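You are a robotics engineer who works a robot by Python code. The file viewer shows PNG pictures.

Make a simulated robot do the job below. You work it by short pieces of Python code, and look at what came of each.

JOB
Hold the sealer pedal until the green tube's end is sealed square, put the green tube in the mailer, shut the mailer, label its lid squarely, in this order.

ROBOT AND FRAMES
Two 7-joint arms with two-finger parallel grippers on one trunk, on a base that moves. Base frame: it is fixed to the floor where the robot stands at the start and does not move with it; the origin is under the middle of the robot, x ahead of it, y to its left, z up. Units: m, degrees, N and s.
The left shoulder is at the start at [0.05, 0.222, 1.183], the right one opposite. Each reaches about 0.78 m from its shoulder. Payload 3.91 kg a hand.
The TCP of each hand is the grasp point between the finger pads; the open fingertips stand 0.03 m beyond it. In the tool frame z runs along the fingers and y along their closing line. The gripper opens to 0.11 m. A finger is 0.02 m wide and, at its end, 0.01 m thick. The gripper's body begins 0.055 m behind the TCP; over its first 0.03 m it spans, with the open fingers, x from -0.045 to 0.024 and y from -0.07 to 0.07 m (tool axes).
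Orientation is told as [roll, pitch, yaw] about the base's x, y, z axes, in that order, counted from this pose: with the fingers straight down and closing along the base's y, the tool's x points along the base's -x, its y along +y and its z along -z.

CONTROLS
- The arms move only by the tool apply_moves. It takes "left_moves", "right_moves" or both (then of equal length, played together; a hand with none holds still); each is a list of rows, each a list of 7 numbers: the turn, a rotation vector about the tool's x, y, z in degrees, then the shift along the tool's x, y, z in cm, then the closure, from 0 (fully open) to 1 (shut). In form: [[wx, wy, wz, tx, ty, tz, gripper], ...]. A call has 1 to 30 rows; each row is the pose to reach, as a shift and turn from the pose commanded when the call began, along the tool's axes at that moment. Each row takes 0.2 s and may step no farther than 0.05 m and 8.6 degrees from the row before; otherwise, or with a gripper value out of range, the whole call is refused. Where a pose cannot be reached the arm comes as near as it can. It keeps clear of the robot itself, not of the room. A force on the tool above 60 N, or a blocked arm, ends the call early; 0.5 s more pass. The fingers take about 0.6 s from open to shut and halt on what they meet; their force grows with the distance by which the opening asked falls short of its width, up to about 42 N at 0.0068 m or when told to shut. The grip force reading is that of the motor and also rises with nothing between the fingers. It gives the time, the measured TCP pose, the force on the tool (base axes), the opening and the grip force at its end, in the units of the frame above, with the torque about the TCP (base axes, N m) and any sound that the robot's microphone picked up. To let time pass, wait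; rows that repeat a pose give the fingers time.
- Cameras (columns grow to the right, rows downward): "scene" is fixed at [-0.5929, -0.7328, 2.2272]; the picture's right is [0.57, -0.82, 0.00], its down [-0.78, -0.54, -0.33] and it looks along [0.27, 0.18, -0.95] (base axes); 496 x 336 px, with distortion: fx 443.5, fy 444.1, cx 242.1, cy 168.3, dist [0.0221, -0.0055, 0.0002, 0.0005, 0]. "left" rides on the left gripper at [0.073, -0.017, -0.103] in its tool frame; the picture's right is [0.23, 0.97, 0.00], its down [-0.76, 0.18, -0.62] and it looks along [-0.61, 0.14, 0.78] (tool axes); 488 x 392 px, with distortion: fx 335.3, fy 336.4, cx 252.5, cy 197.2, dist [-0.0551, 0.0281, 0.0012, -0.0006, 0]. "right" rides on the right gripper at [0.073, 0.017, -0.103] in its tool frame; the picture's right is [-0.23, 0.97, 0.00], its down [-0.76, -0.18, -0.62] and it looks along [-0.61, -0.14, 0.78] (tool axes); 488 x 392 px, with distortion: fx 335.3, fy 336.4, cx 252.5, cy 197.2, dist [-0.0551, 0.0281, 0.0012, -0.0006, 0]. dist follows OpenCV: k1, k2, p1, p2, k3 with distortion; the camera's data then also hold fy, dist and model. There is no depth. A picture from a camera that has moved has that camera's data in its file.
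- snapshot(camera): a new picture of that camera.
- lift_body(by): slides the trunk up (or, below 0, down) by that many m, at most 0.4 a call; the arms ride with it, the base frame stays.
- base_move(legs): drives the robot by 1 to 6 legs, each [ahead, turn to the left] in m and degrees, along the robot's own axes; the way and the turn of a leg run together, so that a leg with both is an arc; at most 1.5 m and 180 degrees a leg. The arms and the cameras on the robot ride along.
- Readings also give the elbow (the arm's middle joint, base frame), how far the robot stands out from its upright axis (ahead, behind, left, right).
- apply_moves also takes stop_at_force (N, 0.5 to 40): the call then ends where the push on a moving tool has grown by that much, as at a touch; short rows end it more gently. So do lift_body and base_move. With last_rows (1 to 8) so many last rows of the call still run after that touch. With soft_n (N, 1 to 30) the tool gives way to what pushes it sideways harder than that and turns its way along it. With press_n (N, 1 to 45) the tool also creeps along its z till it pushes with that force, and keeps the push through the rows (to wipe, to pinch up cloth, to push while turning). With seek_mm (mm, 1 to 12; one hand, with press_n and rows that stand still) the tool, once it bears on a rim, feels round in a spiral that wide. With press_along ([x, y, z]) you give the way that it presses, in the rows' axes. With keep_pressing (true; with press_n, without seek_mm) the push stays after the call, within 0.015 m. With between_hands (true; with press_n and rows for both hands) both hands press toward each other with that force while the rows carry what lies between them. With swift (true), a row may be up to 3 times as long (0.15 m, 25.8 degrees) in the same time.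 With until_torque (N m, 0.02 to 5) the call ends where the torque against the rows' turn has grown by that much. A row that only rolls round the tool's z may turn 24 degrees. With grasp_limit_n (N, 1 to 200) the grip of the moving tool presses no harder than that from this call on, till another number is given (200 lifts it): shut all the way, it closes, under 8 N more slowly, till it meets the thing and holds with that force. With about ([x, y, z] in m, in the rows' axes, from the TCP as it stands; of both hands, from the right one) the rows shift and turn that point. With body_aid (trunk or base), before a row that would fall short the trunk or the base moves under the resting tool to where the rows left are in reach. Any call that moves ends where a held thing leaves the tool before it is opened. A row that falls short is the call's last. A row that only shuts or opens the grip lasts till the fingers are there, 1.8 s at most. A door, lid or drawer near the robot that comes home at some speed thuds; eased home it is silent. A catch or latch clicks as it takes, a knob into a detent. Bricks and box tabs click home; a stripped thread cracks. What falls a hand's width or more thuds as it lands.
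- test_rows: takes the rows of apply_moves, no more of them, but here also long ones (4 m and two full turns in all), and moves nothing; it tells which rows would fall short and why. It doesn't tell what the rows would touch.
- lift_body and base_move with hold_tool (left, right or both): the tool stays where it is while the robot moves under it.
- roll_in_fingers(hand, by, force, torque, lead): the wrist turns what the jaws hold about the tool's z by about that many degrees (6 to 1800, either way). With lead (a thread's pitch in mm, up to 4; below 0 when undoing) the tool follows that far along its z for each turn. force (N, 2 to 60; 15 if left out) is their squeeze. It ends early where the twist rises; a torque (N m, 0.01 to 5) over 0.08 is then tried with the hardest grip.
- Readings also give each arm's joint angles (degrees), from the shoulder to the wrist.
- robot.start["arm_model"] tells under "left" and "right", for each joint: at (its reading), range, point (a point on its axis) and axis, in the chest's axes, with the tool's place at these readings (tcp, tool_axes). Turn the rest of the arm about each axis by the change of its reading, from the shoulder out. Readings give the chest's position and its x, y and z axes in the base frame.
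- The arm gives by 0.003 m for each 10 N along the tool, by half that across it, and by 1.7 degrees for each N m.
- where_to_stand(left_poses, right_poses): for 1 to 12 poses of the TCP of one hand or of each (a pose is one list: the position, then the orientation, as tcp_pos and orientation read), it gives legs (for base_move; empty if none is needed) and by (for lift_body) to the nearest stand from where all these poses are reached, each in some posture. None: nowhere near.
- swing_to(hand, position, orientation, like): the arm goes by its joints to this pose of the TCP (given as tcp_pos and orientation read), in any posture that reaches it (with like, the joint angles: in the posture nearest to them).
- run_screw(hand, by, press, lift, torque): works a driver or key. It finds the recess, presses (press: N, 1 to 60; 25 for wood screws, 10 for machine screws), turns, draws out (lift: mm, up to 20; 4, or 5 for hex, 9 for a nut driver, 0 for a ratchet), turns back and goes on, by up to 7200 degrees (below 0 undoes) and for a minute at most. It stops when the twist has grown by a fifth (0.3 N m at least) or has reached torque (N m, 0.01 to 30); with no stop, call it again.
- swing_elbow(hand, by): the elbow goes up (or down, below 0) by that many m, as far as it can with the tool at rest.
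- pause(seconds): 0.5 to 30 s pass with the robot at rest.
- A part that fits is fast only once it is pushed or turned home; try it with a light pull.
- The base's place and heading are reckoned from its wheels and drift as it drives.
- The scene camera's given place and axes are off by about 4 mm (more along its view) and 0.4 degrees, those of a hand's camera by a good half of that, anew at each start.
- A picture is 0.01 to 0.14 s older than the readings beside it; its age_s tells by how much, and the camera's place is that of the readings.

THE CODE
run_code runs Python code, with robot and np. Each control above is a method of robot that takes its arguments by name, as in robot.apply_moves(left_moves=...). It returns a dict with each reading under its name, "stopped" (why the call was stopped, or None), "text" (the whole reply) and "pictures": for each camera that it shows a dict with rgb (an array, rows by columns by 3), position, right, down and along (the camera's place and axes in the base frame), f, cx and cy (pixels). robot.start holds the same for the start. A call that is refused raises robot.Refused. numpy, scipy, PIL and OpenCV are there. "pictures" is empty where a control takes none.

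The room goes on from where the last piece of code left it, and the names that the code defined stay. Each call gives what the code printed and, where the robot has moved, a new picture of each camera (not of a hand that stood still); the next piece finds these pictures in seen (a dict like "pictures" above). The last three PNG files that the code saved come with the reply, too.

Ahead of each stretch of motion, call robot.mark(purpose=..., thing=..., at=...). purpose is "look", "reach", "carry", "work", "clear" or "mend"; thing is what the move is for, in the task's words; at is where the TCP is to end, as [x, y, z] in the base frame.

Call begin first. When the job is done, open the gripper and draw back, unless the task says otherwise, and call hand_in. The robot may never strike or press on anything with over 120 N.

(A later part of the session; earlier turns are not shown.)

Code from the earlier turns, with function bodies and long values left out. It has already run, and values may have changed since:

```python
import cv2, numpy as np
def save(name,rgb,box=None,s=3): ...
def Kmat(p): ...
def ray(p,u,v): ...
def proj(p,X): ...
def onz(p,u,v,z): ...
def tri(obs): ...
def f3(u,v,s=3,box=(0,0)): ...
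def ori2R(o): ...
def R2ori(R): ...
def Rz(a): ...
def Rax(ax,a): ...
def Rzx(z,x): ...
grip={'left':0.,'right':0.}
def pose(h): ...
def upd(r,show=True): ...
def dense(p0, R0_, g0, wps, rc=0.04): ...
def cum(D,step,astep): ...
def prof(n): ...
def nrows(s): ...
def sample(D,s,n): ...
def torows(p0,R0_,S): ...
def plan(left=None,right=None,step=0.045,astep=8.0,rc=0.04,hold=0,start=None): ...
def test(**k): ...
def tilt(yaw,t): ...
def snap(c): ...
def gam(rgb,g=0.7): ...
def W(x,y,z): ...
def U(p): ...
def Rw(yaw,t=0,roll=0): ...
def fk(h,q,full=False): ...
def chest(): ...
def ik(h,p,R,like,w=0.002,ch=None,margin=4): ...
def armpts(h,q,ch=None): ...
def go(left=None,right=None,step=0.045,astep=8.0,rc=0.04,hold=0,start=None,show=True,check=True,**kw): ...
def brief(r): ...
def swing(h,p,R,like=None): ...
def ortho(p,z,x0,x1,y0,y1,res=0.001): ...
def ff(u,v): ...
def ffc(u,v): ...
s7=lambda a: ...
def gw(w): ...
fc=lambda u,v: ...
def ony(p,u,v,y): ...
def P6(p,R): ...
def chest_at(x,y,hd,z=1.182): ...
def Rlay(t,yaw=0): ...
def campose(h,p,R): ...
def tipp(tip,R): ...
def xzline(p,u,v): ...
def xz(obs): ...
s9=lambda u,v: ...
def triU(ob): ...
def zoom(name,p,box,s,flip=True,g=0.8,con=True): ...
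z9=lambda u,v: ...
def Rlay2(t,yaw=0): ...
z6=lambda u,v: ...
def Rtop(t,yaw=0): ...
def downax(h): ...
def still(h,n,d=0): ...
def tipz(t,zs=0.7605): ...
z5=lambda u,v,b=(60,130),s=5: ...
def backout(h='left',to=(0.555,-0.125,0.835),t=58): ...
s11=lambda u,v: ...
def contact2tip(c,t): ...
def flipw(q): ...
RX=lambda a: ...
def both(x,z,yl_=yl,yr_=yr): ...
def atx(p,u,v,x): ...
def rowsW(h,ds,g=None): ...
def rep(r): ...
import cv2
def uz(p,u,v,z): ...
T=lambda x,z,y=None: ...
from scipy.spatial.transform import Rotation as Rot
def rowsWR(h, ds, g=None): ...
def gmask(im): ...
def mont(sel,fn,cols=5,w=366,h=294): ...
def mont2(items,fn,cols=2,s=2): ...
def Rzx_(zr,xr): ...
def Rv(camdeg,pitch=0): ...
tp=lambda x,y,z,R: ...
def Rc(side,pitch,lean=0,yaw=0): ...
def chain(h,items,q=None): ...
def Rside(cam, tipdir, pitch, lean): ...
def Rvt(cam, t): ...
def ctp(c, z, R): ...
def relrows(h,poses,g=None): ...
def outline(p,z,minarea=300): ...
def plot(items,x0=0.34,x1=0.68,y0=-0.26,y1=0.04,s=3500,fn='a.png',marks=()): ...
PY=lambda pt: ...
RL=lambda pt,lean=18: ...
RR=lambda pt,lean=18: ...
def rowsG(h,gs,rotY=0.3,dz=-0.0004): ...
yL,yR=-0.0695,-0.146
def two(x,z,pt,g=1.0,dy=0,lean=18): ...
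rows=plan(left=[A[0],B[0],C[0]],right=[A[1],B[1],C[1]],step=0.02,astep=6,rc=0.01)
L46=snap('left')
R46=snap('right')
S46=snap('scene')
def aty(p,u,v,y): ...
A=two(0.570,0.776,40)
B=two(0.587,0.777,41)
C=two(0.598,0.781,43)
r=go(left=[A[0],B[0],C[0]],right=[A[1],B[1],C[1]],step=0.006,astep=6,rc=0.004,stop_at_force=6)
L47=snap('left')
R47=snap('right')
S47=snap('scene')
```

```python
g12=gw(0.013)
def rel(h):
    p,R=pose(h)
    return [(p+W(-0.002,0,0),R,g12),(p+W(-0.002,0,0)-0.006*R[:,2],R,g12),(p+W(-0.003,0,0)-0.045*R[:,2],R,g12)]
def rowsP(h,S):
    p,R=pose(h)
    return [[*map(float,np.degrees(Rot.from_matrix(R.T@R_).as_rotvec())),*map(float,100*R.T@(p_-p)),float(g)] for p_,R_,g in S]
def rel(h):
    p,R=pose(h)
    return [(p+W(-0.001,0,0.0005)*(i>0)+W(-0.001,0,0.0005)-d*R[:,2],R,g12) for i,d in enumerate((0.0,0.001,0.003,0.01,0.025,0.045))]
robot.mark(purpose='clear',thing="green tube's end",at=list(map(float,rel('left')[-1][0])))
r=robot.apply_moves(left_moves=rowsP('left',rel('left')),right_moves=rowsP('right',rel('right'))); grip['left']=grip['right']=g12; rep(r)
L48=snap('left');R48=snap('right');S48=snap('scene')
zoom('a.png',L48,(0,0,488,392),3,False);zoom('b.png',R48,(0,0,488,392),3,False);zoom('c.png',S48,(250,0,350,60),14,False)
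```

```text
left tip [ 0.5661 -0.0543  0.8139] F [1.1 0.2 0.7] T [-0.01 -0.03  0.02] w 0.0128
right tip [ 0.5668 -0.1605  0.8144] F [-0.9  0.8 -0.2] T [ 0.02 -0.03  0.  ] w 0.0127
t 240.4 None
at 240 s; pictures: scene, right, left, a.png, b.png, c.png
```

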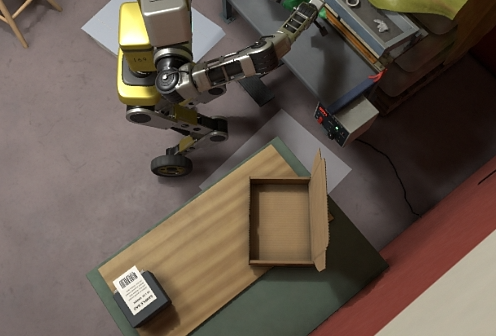

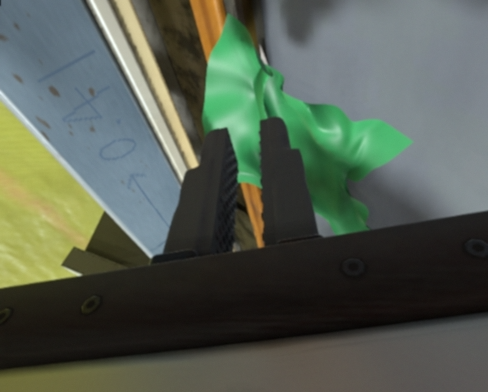

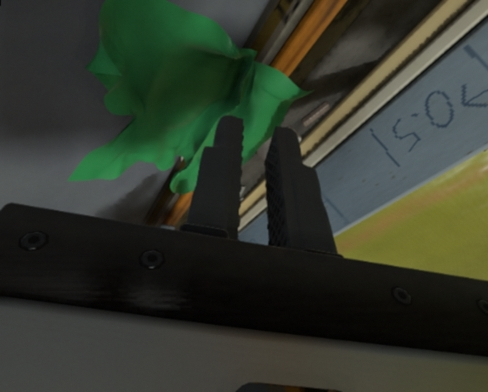

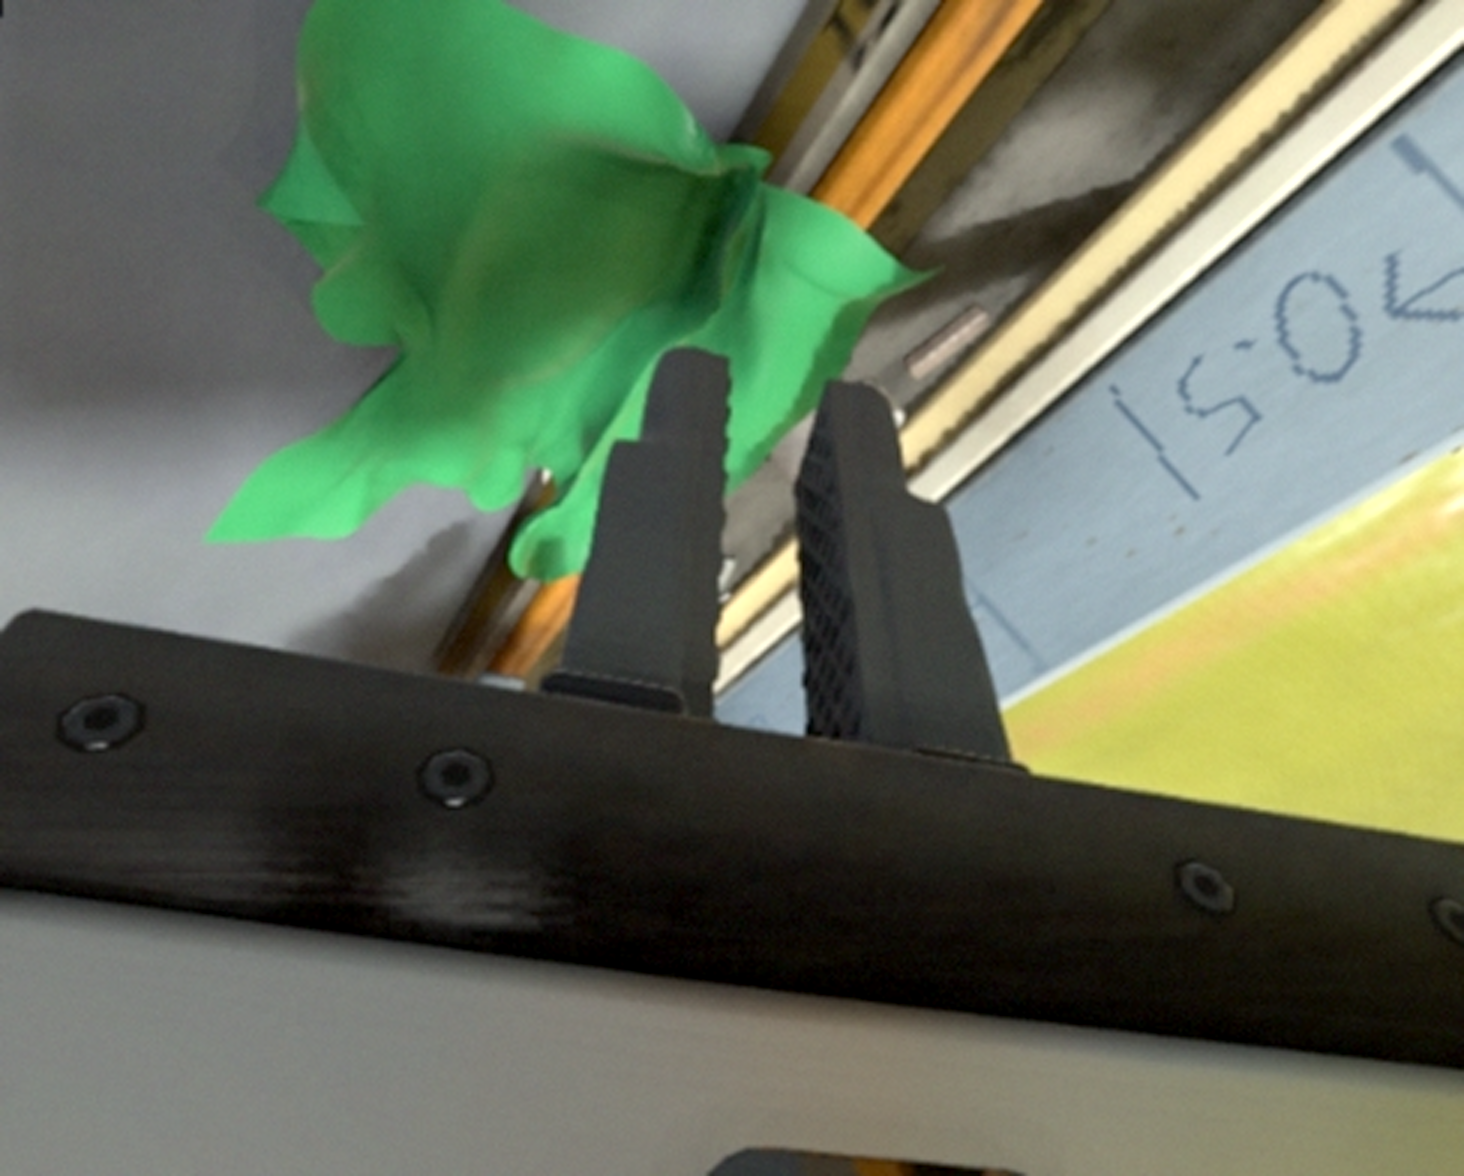

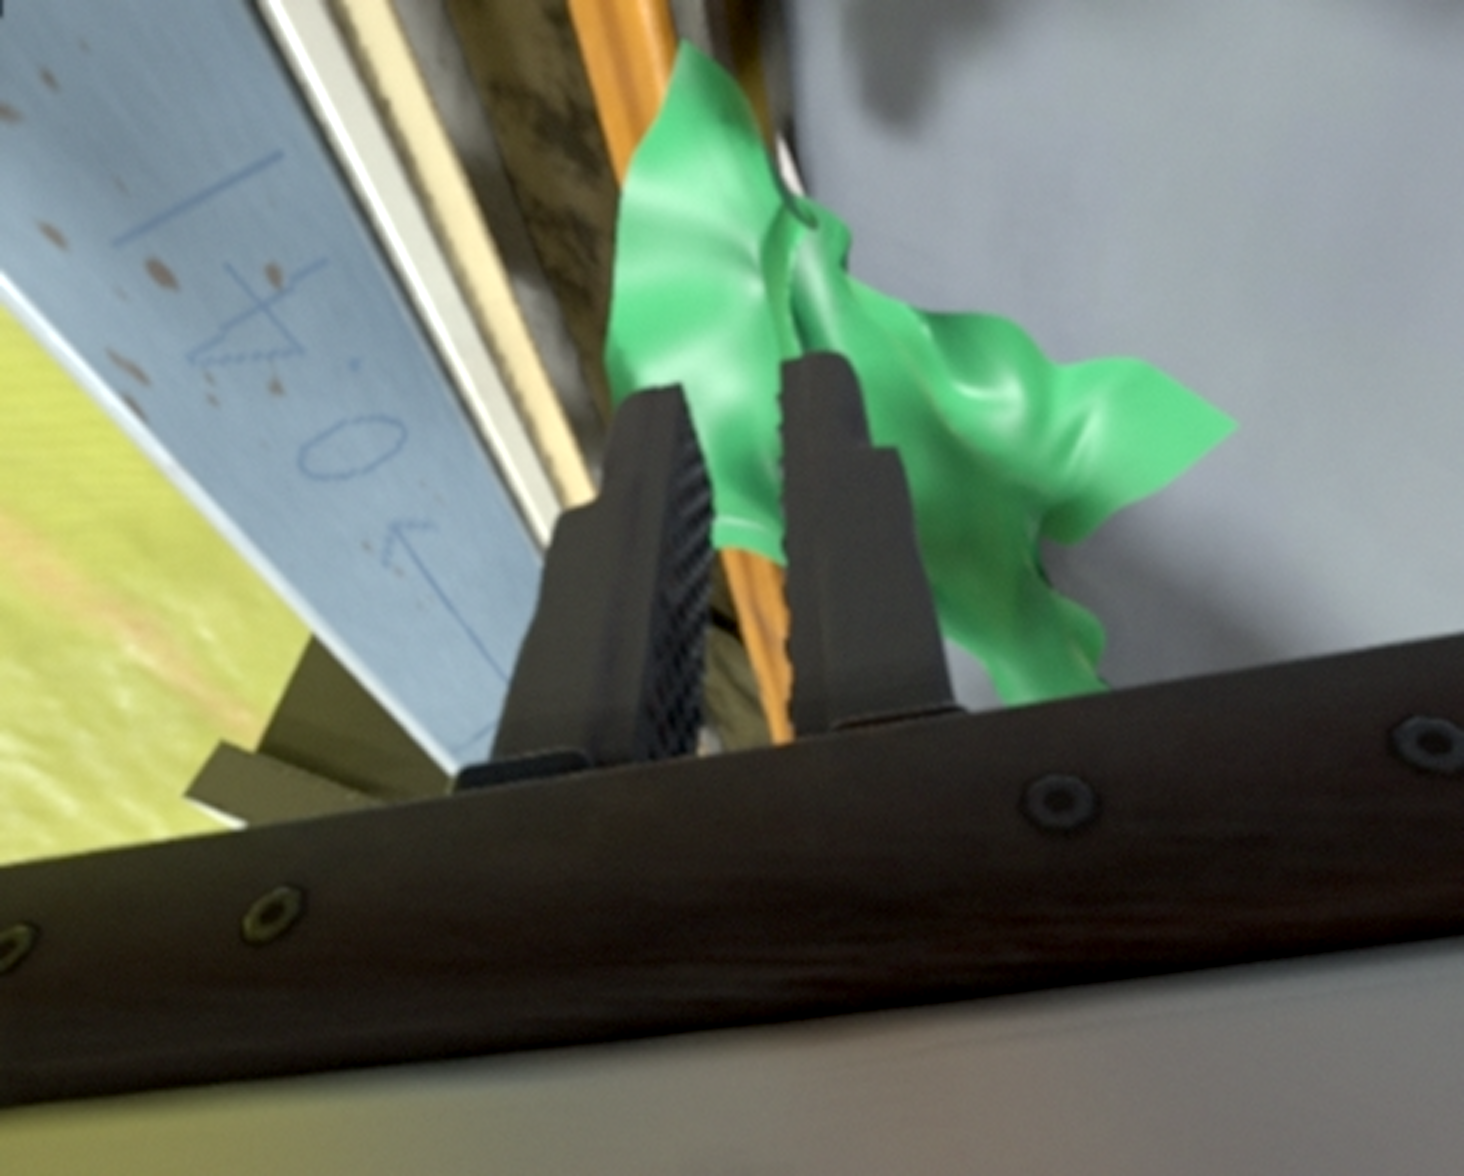

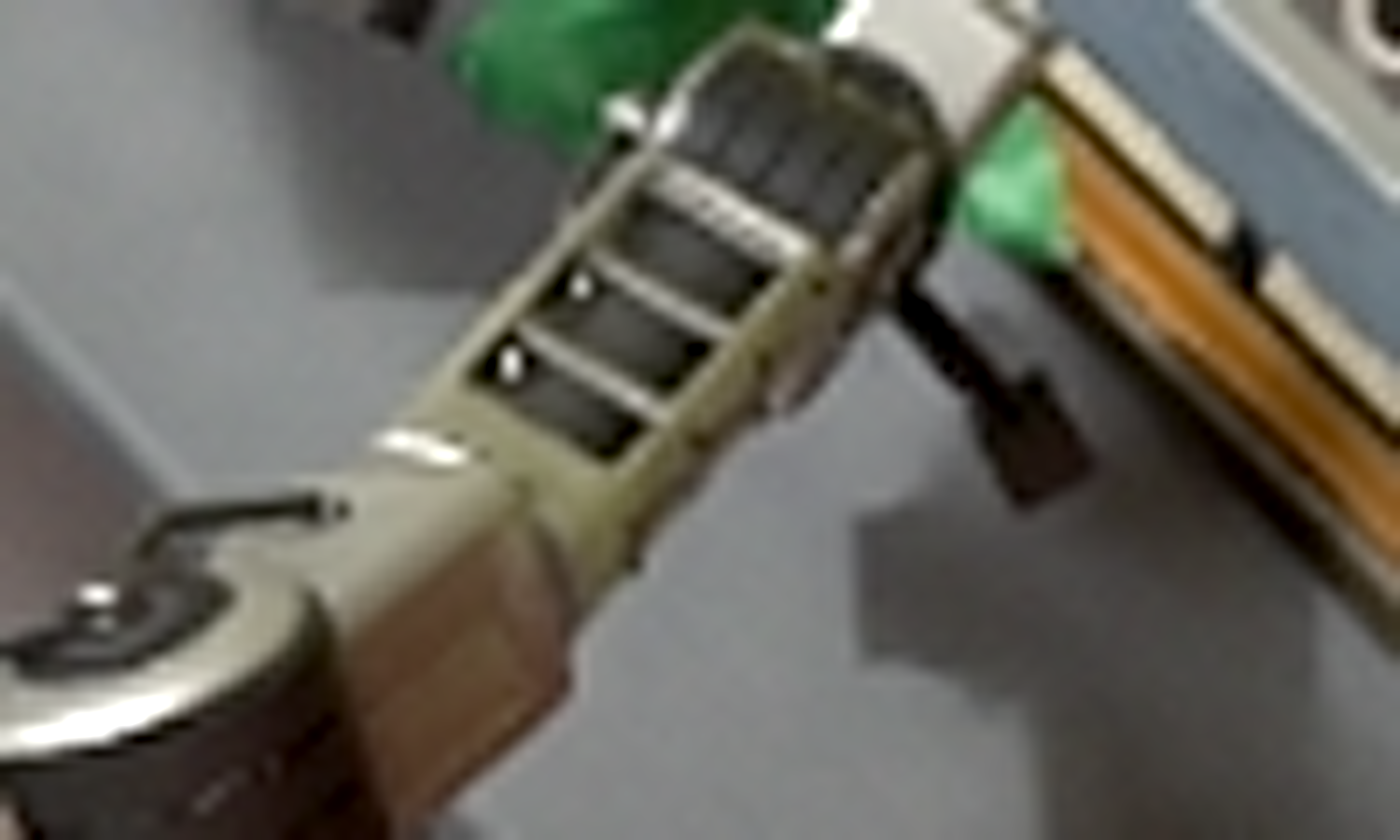

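```python
plot([(outline(L48,0.781),'red'),(outline(R48,0.781),'blue')],x0=0.44,x1=0.68,s=4500)
print('corner-',triU([(R48,682/3,38/3),(S48,250+1075/14,265/14)]))
print('A',triU([(R48,1238/3,425/3),(L48,205/3,541/3)]))
for z in (0.78,0.785,0.79): print('corner+',uz(L48,940/3,268/3,z),'corner-',uz(R48,682/3,38/3,z))
```

```text
corner- (array([ 0.5952, -0.2009,  0.7853]), 0.0)
A (array([ 0.5127, -0.1445,  0.7599]), 0.001)
corner+ [ 0.6718 -0.0761  0.78  ] corner- [ 0.6009 -0.1971  0.78  ]
corner+ [ 0.6582 -0.0682  0.785 ] corner- [ 0.5956 -0.2008  0.785 ]
corner+ [ 0.6446 -0.0604  0.79  ] corner- [ 0.5902 -0.2044  0.79  ]
at 240 s; pictures: a.png
```

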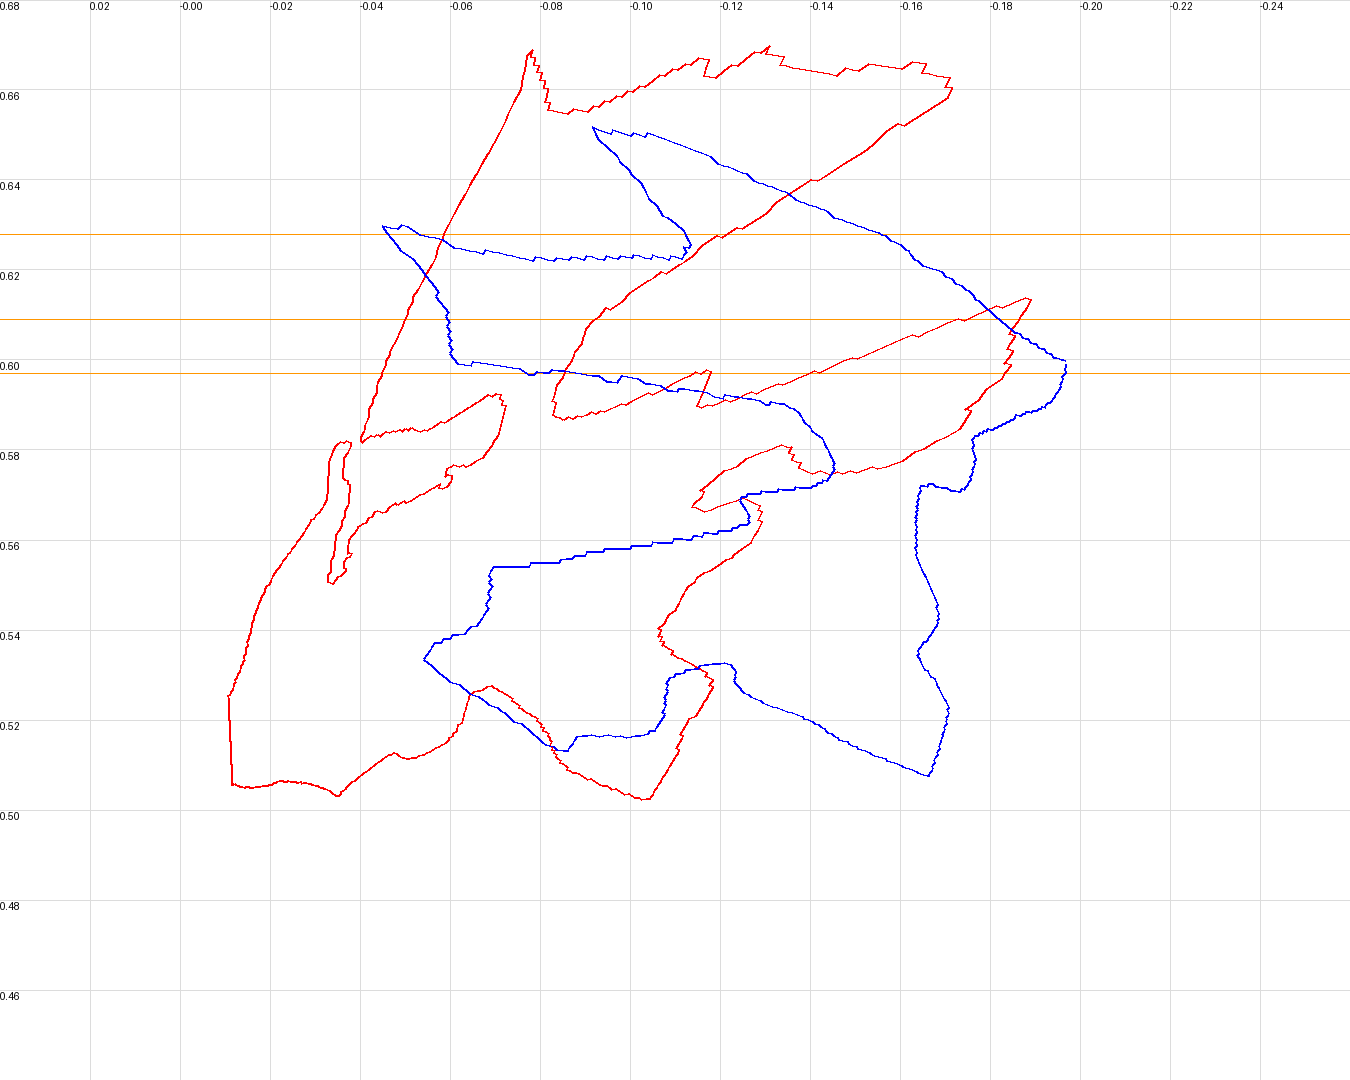

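```python
g10=gw(0.10)
chain('right',[('v',W(0.475,-0.17,0.88),Rtop(52)),('in',tp(0.62,-0.22,0.79,Rtop(64)),Rtop(64)),('in',tp(0.63,-0.12,0.79,Rtop(64)),Rtop(64))])
chain('left',[('v',W(0.49,0.03,0.86),Rw(0,45)),('in',tp(0.62,-0.01,0.79,Rw(0,58)),Rw(0,58))])
Lw=[(W(0.52,-0.01,0.86),RL(43),g12),(W(0.50,0.035,0.865),Rw(-10,42),g10)]
Rw_=[(W(0.52,-0.185,0.86),RR(43),g12),(W(0.475,-0.17,0.885),Rtop(52),g10)]
rows=plan(left=Lw,right=Rw_,step=0.04,rc=0.02); print(len(rows['left_moves']),robot.test_rows(**rows)['text'][:500])
```

```text
right v [ 125.    2. -124.   99. -123.   34.   93.] [0.001 0.007]
right in [  97.   -4. -122.   65. -152.   24.   96.] [0.001 0.003]
right in [  96.  -17. -121.   59. -147.   32.   95.] [0.    0.001]
left v [  88.   63.  -84.  139. -132.  107.  -77.] [0.001 0.003]
left in [  81.   56.  -95.  118. -157.   92.  -79.] [0.    0.001]
14 every row is in reach
at 241 s; pictures: scene
```

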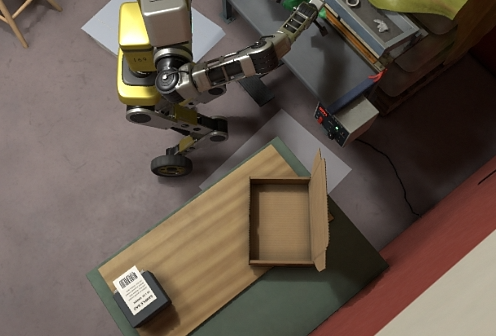

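```python
robot.mark(purpose='reach',thing="green tube's end",at=list(map(float,Rw_[-1][0])))
r=go(left=Lw,right=Rw_,step=0.04,rc=0.02); rep(r)
L49=snap('left');R49=snap('right');S49=snap('scene')
zoom('a.png',L49,(0,0,488,392),3);zoom('b.png',R49,(0,0,488,392),3,False);zoom('c.png',S49,(250,0,350,60),14,False)
```

```text
t 244.0 stopped: None
left U [0.5005 0.0326 0.8631] ori [  0.5 -41.7 -10.1] F [0.3 0.2 0.2] w 0.1 g 0.1 q [91.6, 70.0, -85.8, 138.7, -127.1, 95.1, -89.8]
right U [ 0.4756 -0.1707  0.8868] ori [   0.5   52.  -179.4] F [ 0.9 -0.6 -0.1] w 0.0998 g 0.0 q [129.6, -1.0, -129.1, 99.1, -122.4, 28.8, 97.3]
left tip [0.5202 0.0293 0.8407] F [0.3 0.2 0.2] T [-0.   -0.03 -0.02] w 0.1
right tip [ 0.4993 -0.1707  0.8683] F [ 0.9 -0.6 -0.1] T [-0.03  0.01 -0.02] w 0.0998
t 244.0 None
at 244 s; pictures: scene, right, left, a.png, b.png, c.png
```

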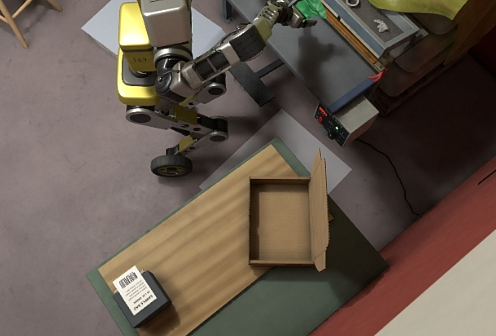

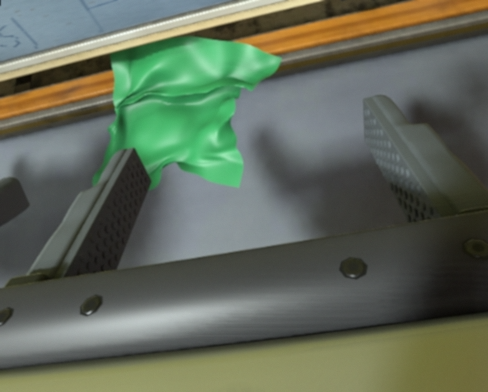

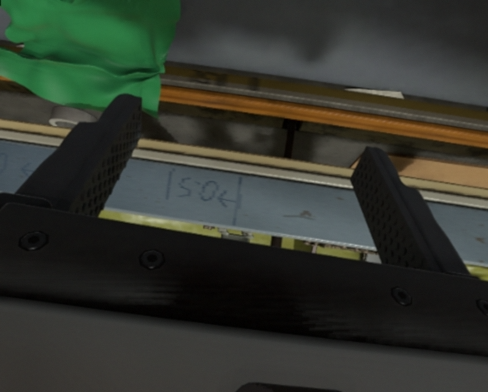

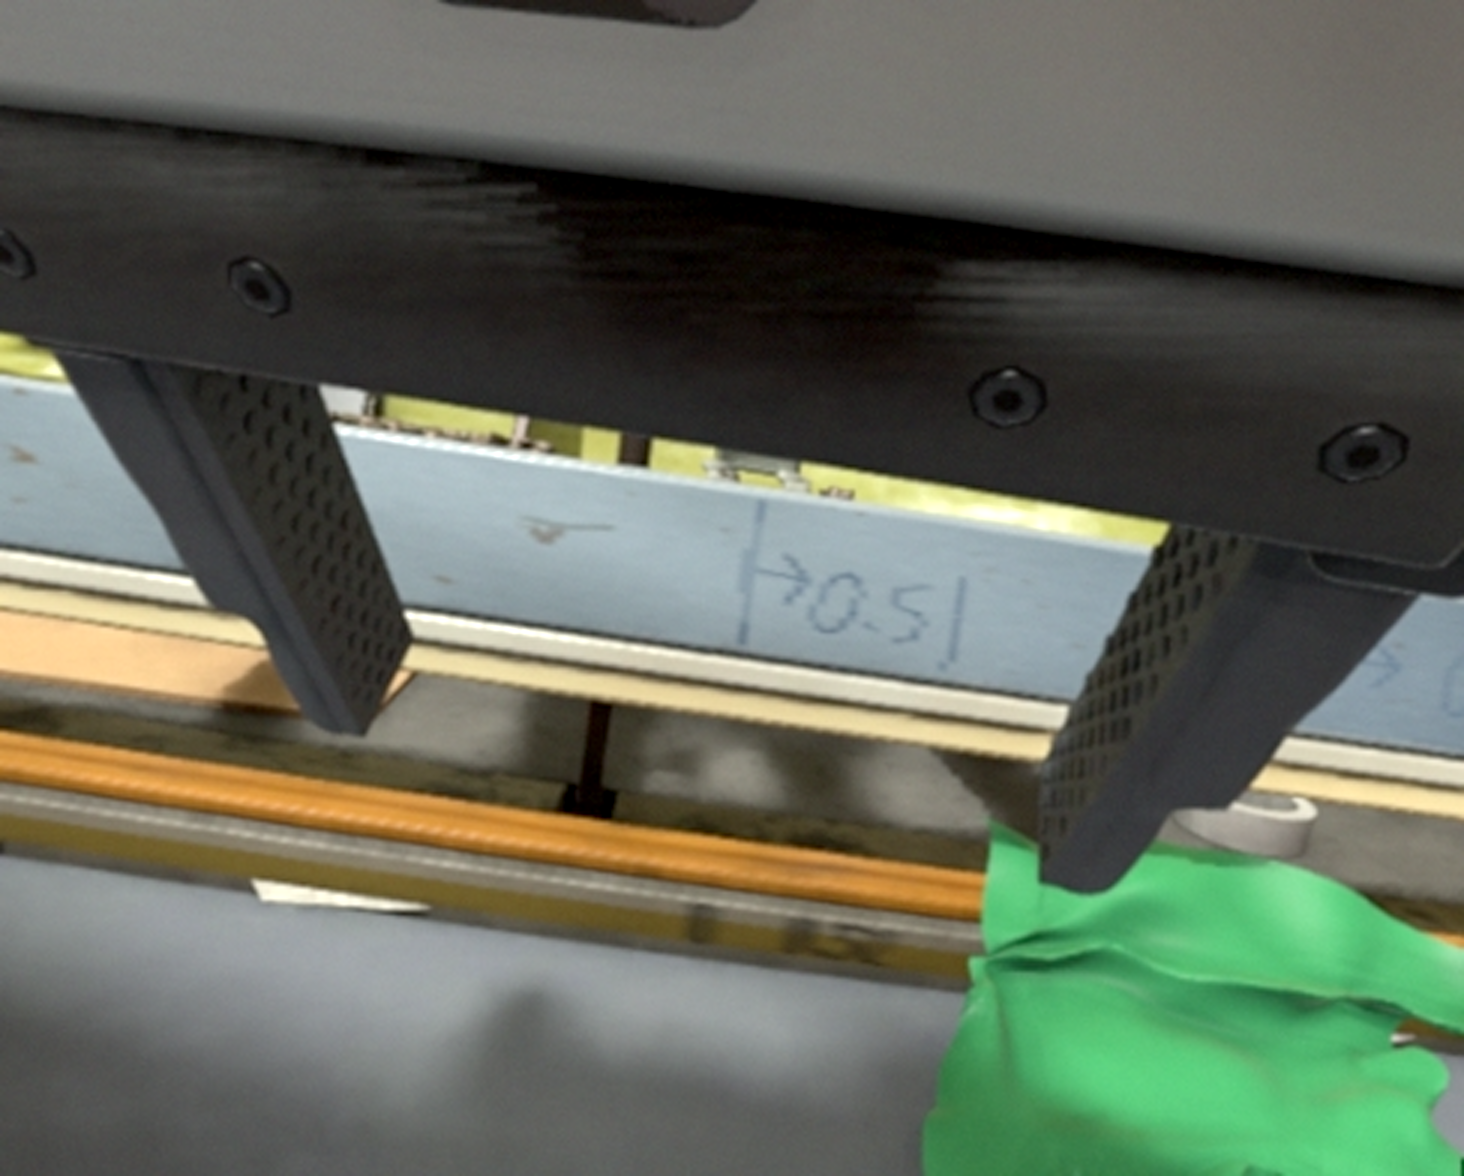

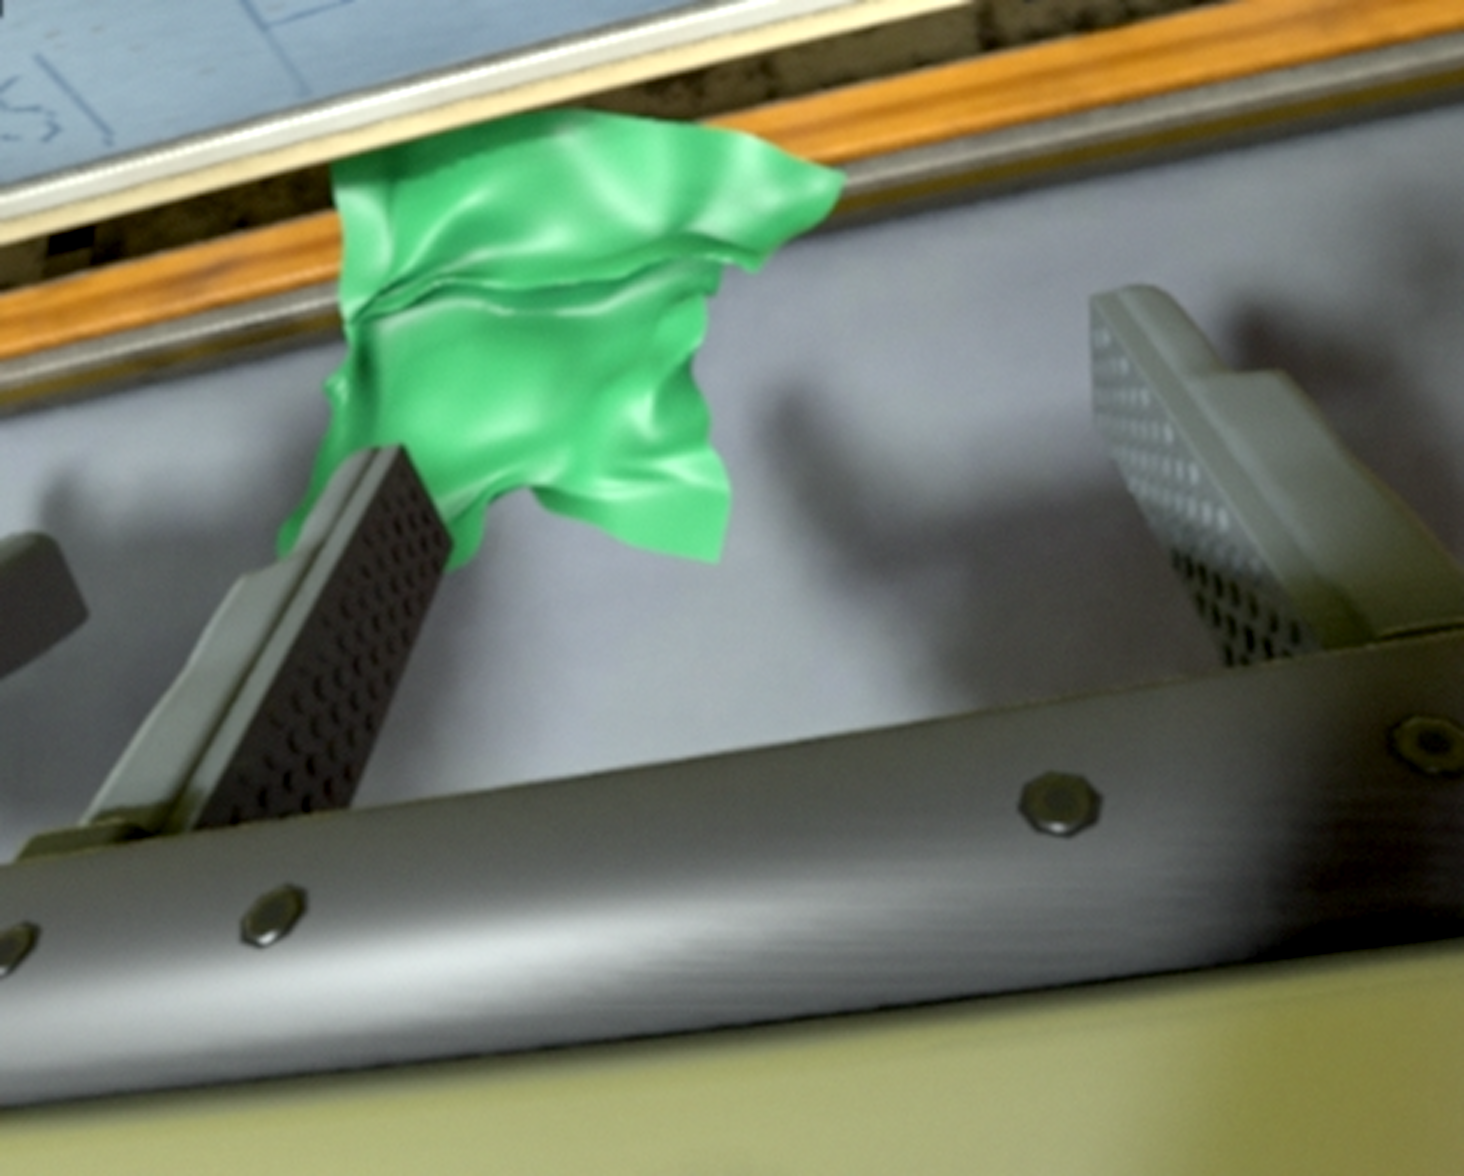

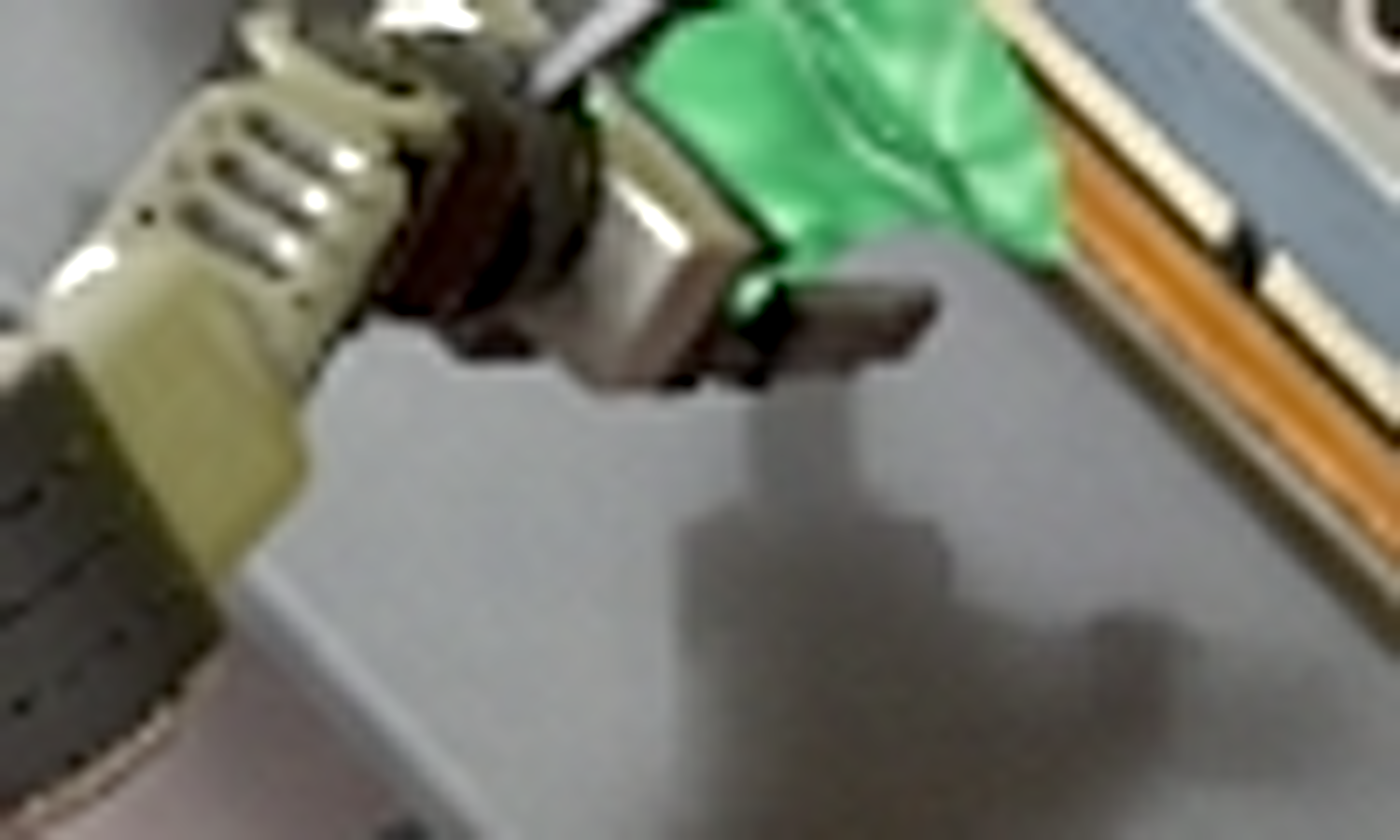

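```python
def contour_px(p,thr=1.3):
    im=p['rgb'].astype(float); g=(im[...,1]-0.5*(im[...,0]+im[...,2]))/(im[...,1]+10)
    g=cv2.resize(g,None,fx=4,fy=4,interpolation=cv2.INTER_CUBIC); m=((g>0.24)&(cv2.resize(im[...,1]-im[...,0],None,fx=4,fy=4)>12)).astype(np.uint8)
    cs,_=cv2.findContours(m,cv2.RETR_EXTERNAL,cv2.CHAIN_APPROX_NONE); c=max(cs,key=cv2.contourArea)[:,0]
    return (c+0.5)/4-0.5
def dirU(p,u,v):
    rr=ray(p,u,v); d=U(rr) if np.shape(rr)==(3,) else U(rr[1]); return d/np.linalg.norm(d)
def stereo_edge(pa,pb,pts,zr=(0.757,0.812)):
    cb=contour_px(pb)[::2]; ob=U(np.array(pb['position'])); oa=U(np.array(pa['position']))
    Db=np.array([dirU(pb,*c) for c in cb]); out=[]
    for u,v in pts:
        da=dirU(pa,u,v); n=np.cross(da,ob-oa); n/=np.linalg.norm(n); s=Db@n; sol=[]
        for i in np.nonzero(s*np.roll(s,1)<0)[0]:
            t=np.linalg.lstsq(np.column_stack([da,-Db[i]]),ob-oa,rcond=None)[0]; X=oa+t[0]*da
            if zr[0]<X[2]<zr[1] and not any(np.linalg.norm(X-y)<0.002 for y in sol): sol.append(X)
        out.append(sol)
    return out
pts=[(333,165),(340,240),(343,310),(575,110),(650,118),(730,129),(790,153),(843,175),(825,222),(755,270),(715,290),(720,563)]
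for pt,s in zip(pts,stereo_edge(R49,L49,[(u/3,v/3) for u,v in pts])): print(pt,[np.round(x,4) for x in s],uz(R49,pt[0]/3,pt[1]/3,0.785))
for pt in [(988,822),(1040,845),(1160,845),(1250,855),(1320,878),(1380,912),(1440,940),(985,950)]:
    print(pt,[uz(L49,*ff(*pt),z) for z in (0.782,0.79)])
print('corner-',triU([(R49,843/3,175/3),(S49,250+1075/14,265/14)]))
print('crease+',triU([(R49,352/3,322/3),(L49,*ff(985,958))]))
print('corner+',triU([(L48,940/3,268/3),(L49,*ff(988,822))]))
plot([(outline(R49,0.783),'blue'),(outline(L49,0.783),'red')],x0=0.46,x1=0.68,s=4500)
```

```text
(333, 165) [] [ 0.6384 -0.0524  0.785 ]
(340, 240) [array([ 0.6053, -0.0602,  0.7953]), array([ 0.6153, -0.0527,  0.7827])] [ 0.6135 -0.054   0.785 ]
(343, 310) [array([ 0.5851, -0.0601,  0.7945]), array([ 0.5987, -0.0483,  0.7748])] [ 0.5916 -0.0544  0.785 ]
(575, 110) [array([ 0.632 , -0.1255,  0.7895])] [ 0.636  -0.1243  0.785 ]
(650, 118) [array([ 0.6232, -0.1455,  0.7901])] [ 0.6276 -0.1445  0.785 ]
(730, 129) [array([ 0.6195, -0.1651,  0.7835])] [ 0.6183 -0.1652  0.785 ]
(790, 153) [array([ 0.6117, -0.1793,  0.7788])] [ 0.607  -0.1795  0.785 ]
(843, 175) [array([ 0.616 , -0.1922,  0.7588])] [ 0.5972 -0.1917  0.785 ]
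(825, 222) [] [ 0.5851 -0.1852  0.785 ]
(755, 270) [array([ 0.591 , -0.1638,  0.7609]), array([ 0.5863, -0.1645,  0.7684]), array([ 0.5852, -0.1647,  0.7702])] [ 0.5761 -0.1661  0.785 ]
(715, 290) [array([ 0.5846, -0.1527,  0.7657]), array([ 0.5801, -0.1537,  0.7731]), array([ 0.5761, -0.1547,  0.7798])] [ 0.5729 -0.1554  0.785 ]
(720, 563) [] [ 0.5032 -0.1478  0.785 ]
(988, 822) [array([ 0.6494, -0.0632,  0.782 ]), array([ 0.6292, -0.0559,  0.79  ])]
(1040, 845) [array([ 0.6372, -0.0749,  0.782 ]), array([ 0.6179, -0.0667,  0.79  ])]
(1160, 845) [array([ 0.6488, -0.1155,  0.782 ]), array([ 0.6286, -0.1043,  0.79  ])]
(1250, 855) [array([ 0.65  , -0.1441,  0.782 ]), array([ 0.6297, -0.1308,  0.79  ])]
(1320, 878) [array([ 0.6392, -0.1594,  0.782 ]), array([ 0.6197, -0.145 ,  0.79  ])]
(1380, 912) [array([ 0.6208, -0.1651,  0.782 ]), array([ 0.6027, -0.1502,  0.79  ])]
(1440, 940) [array([ 0.6081, -0.1727,  0.782 ]), array([ 0.5909, -0.1573,  0.79  ])]
(985, 950) [array([ 0.5744, -0.0414,  0.782 ]), array([ 0.5596, -0.0356,  0.79  ])]
corner- (array([ 0.6081, -0.1921,  0.7677]), 0.0012)
crease+ (array([ 0.5962, -0.0492,  0.7695]), 0.0015)
corner+ (array([ 0.6421, -0.0598,  0.7879]), 0.0028)
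at 244 s; pictures: a.png
```

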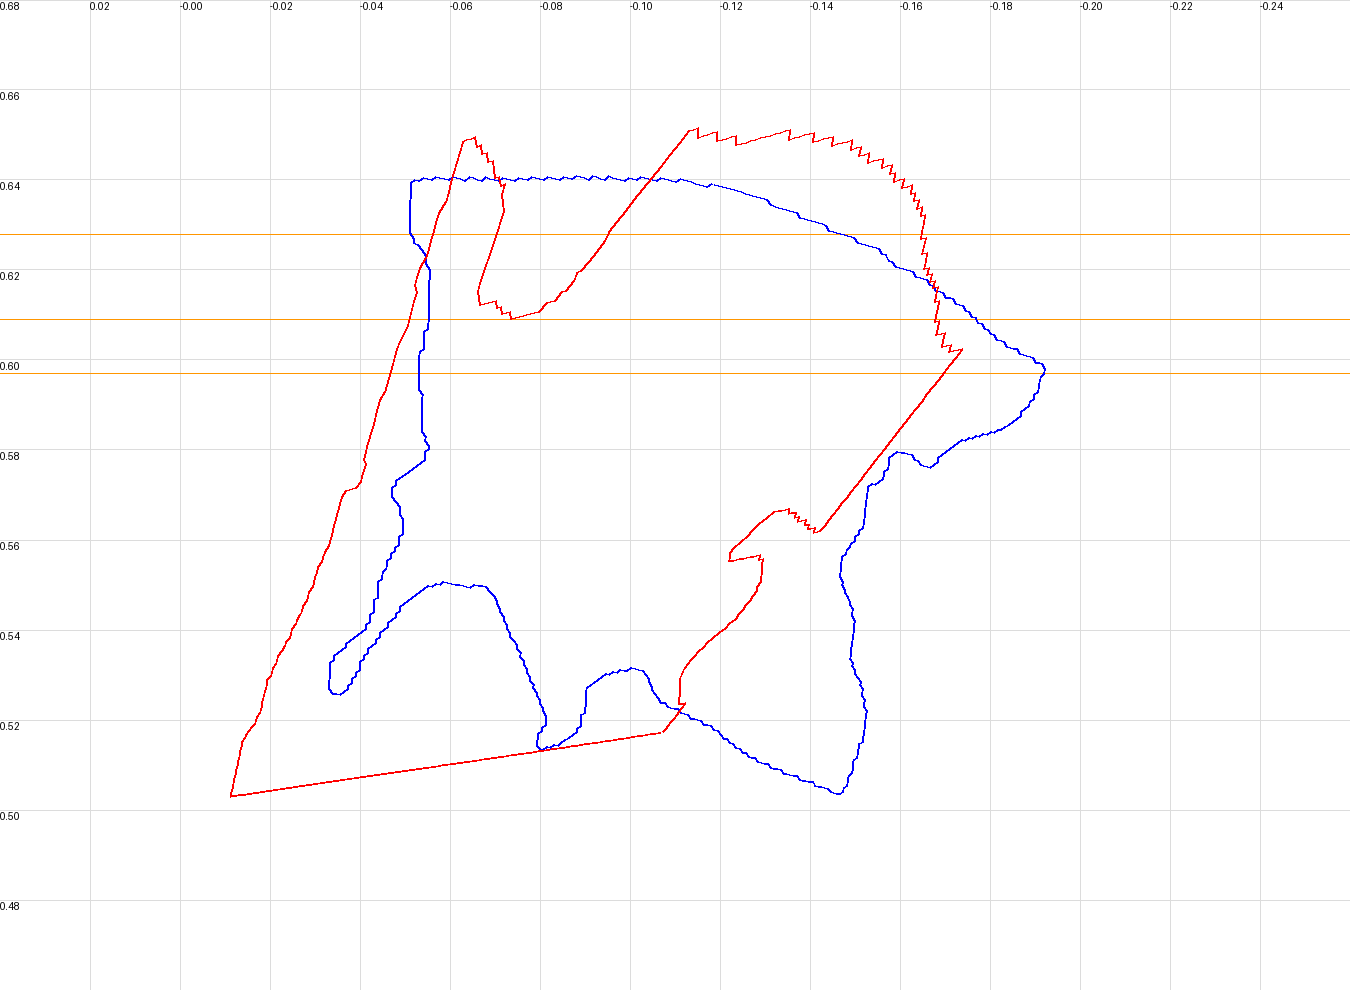

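```python
Rl=RX(1.6)@Rw(0,58); Rr=RX(-1.8)@Rtop(65); yl=-0.012; yr=-0.212
TL=lambda x,z:(tp(x,yl,z,Rl),Rl,g10); TR=lambda x,z:(tp(x,yr,z,Rr),Rr,g10)
robot.mark(purpose='reach',thing="green tube's end",at=list(map(float,TR(0.615,0.7935)[0])))
r=go(left=[TL(0.575,0.818)],right=[TR(0.575,0.818)],step=0.035); 
r=go(left=[TL(0.599,0.8015),TL(0.618,0.7925)],right=[TR(0.599,0.8015),TR(0.615,0.794)],step=0.006,rc=0.002,stop_at_force=4); rep(r)
L50=snap('left');R50=snap('right')
zoom('a.png',L50,(0,0,488,392),3);zoom('b.png',R50,(0,0,488,392),3,False)
```

```text
t 245.0 stopped: None
left U [ 0.5483 -0.0113  0.8346] ori [  3.1 -58.1  -2.7] F [ 0.4 -0.5 -0.4] w 0.1 g 0.0 q [85.1, 54.5, -94.4, 127.0, -153.0, 102.8, -77.7]
right U [ 0.547  -0.2109  0.8262] ori [   3.7   64.9 -176.3] F [ 0.1 -0.4  0.3] w 0.0998 g 0.1 q [102.8, 3.0, -121.6, 82.8, -157.6, 33.5, 101.8]
t 247.7 stopped: None
left U [ 0.5923 -0.0127  0.8078] ori [  3.  -57.9  -2.6] F [ 0.  -0.1 -0.7] w 0.1 g 0.0 q [82.8, 55.5, -96.1, 117.9, -156.3, 92.8, -79.9]
right U [ 0.5874 -0.2133  0.809 ] ori [   3.5   64.8 -177.1] F [-0.2  0.3 -0.3] w 0.0998 g 0.0 q [97.9, -3.9, -122.4, 67.5, -154.3, 27.2, 97.9]
left tip [ 0.6178 -0.0123  0.7919] F [ 0.  -0.1 -0.7] T [-0.01  0.02 -0.02] w 0.1
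right tip [ 0.6146 -0.2138  0.7963] F [-0.2  0.3 -0.3] T [0.01 0.03 0.  ] w 0.0998
t 247.7 None
at 248 s; pictures: scene, right, left, a.png, b.png
```

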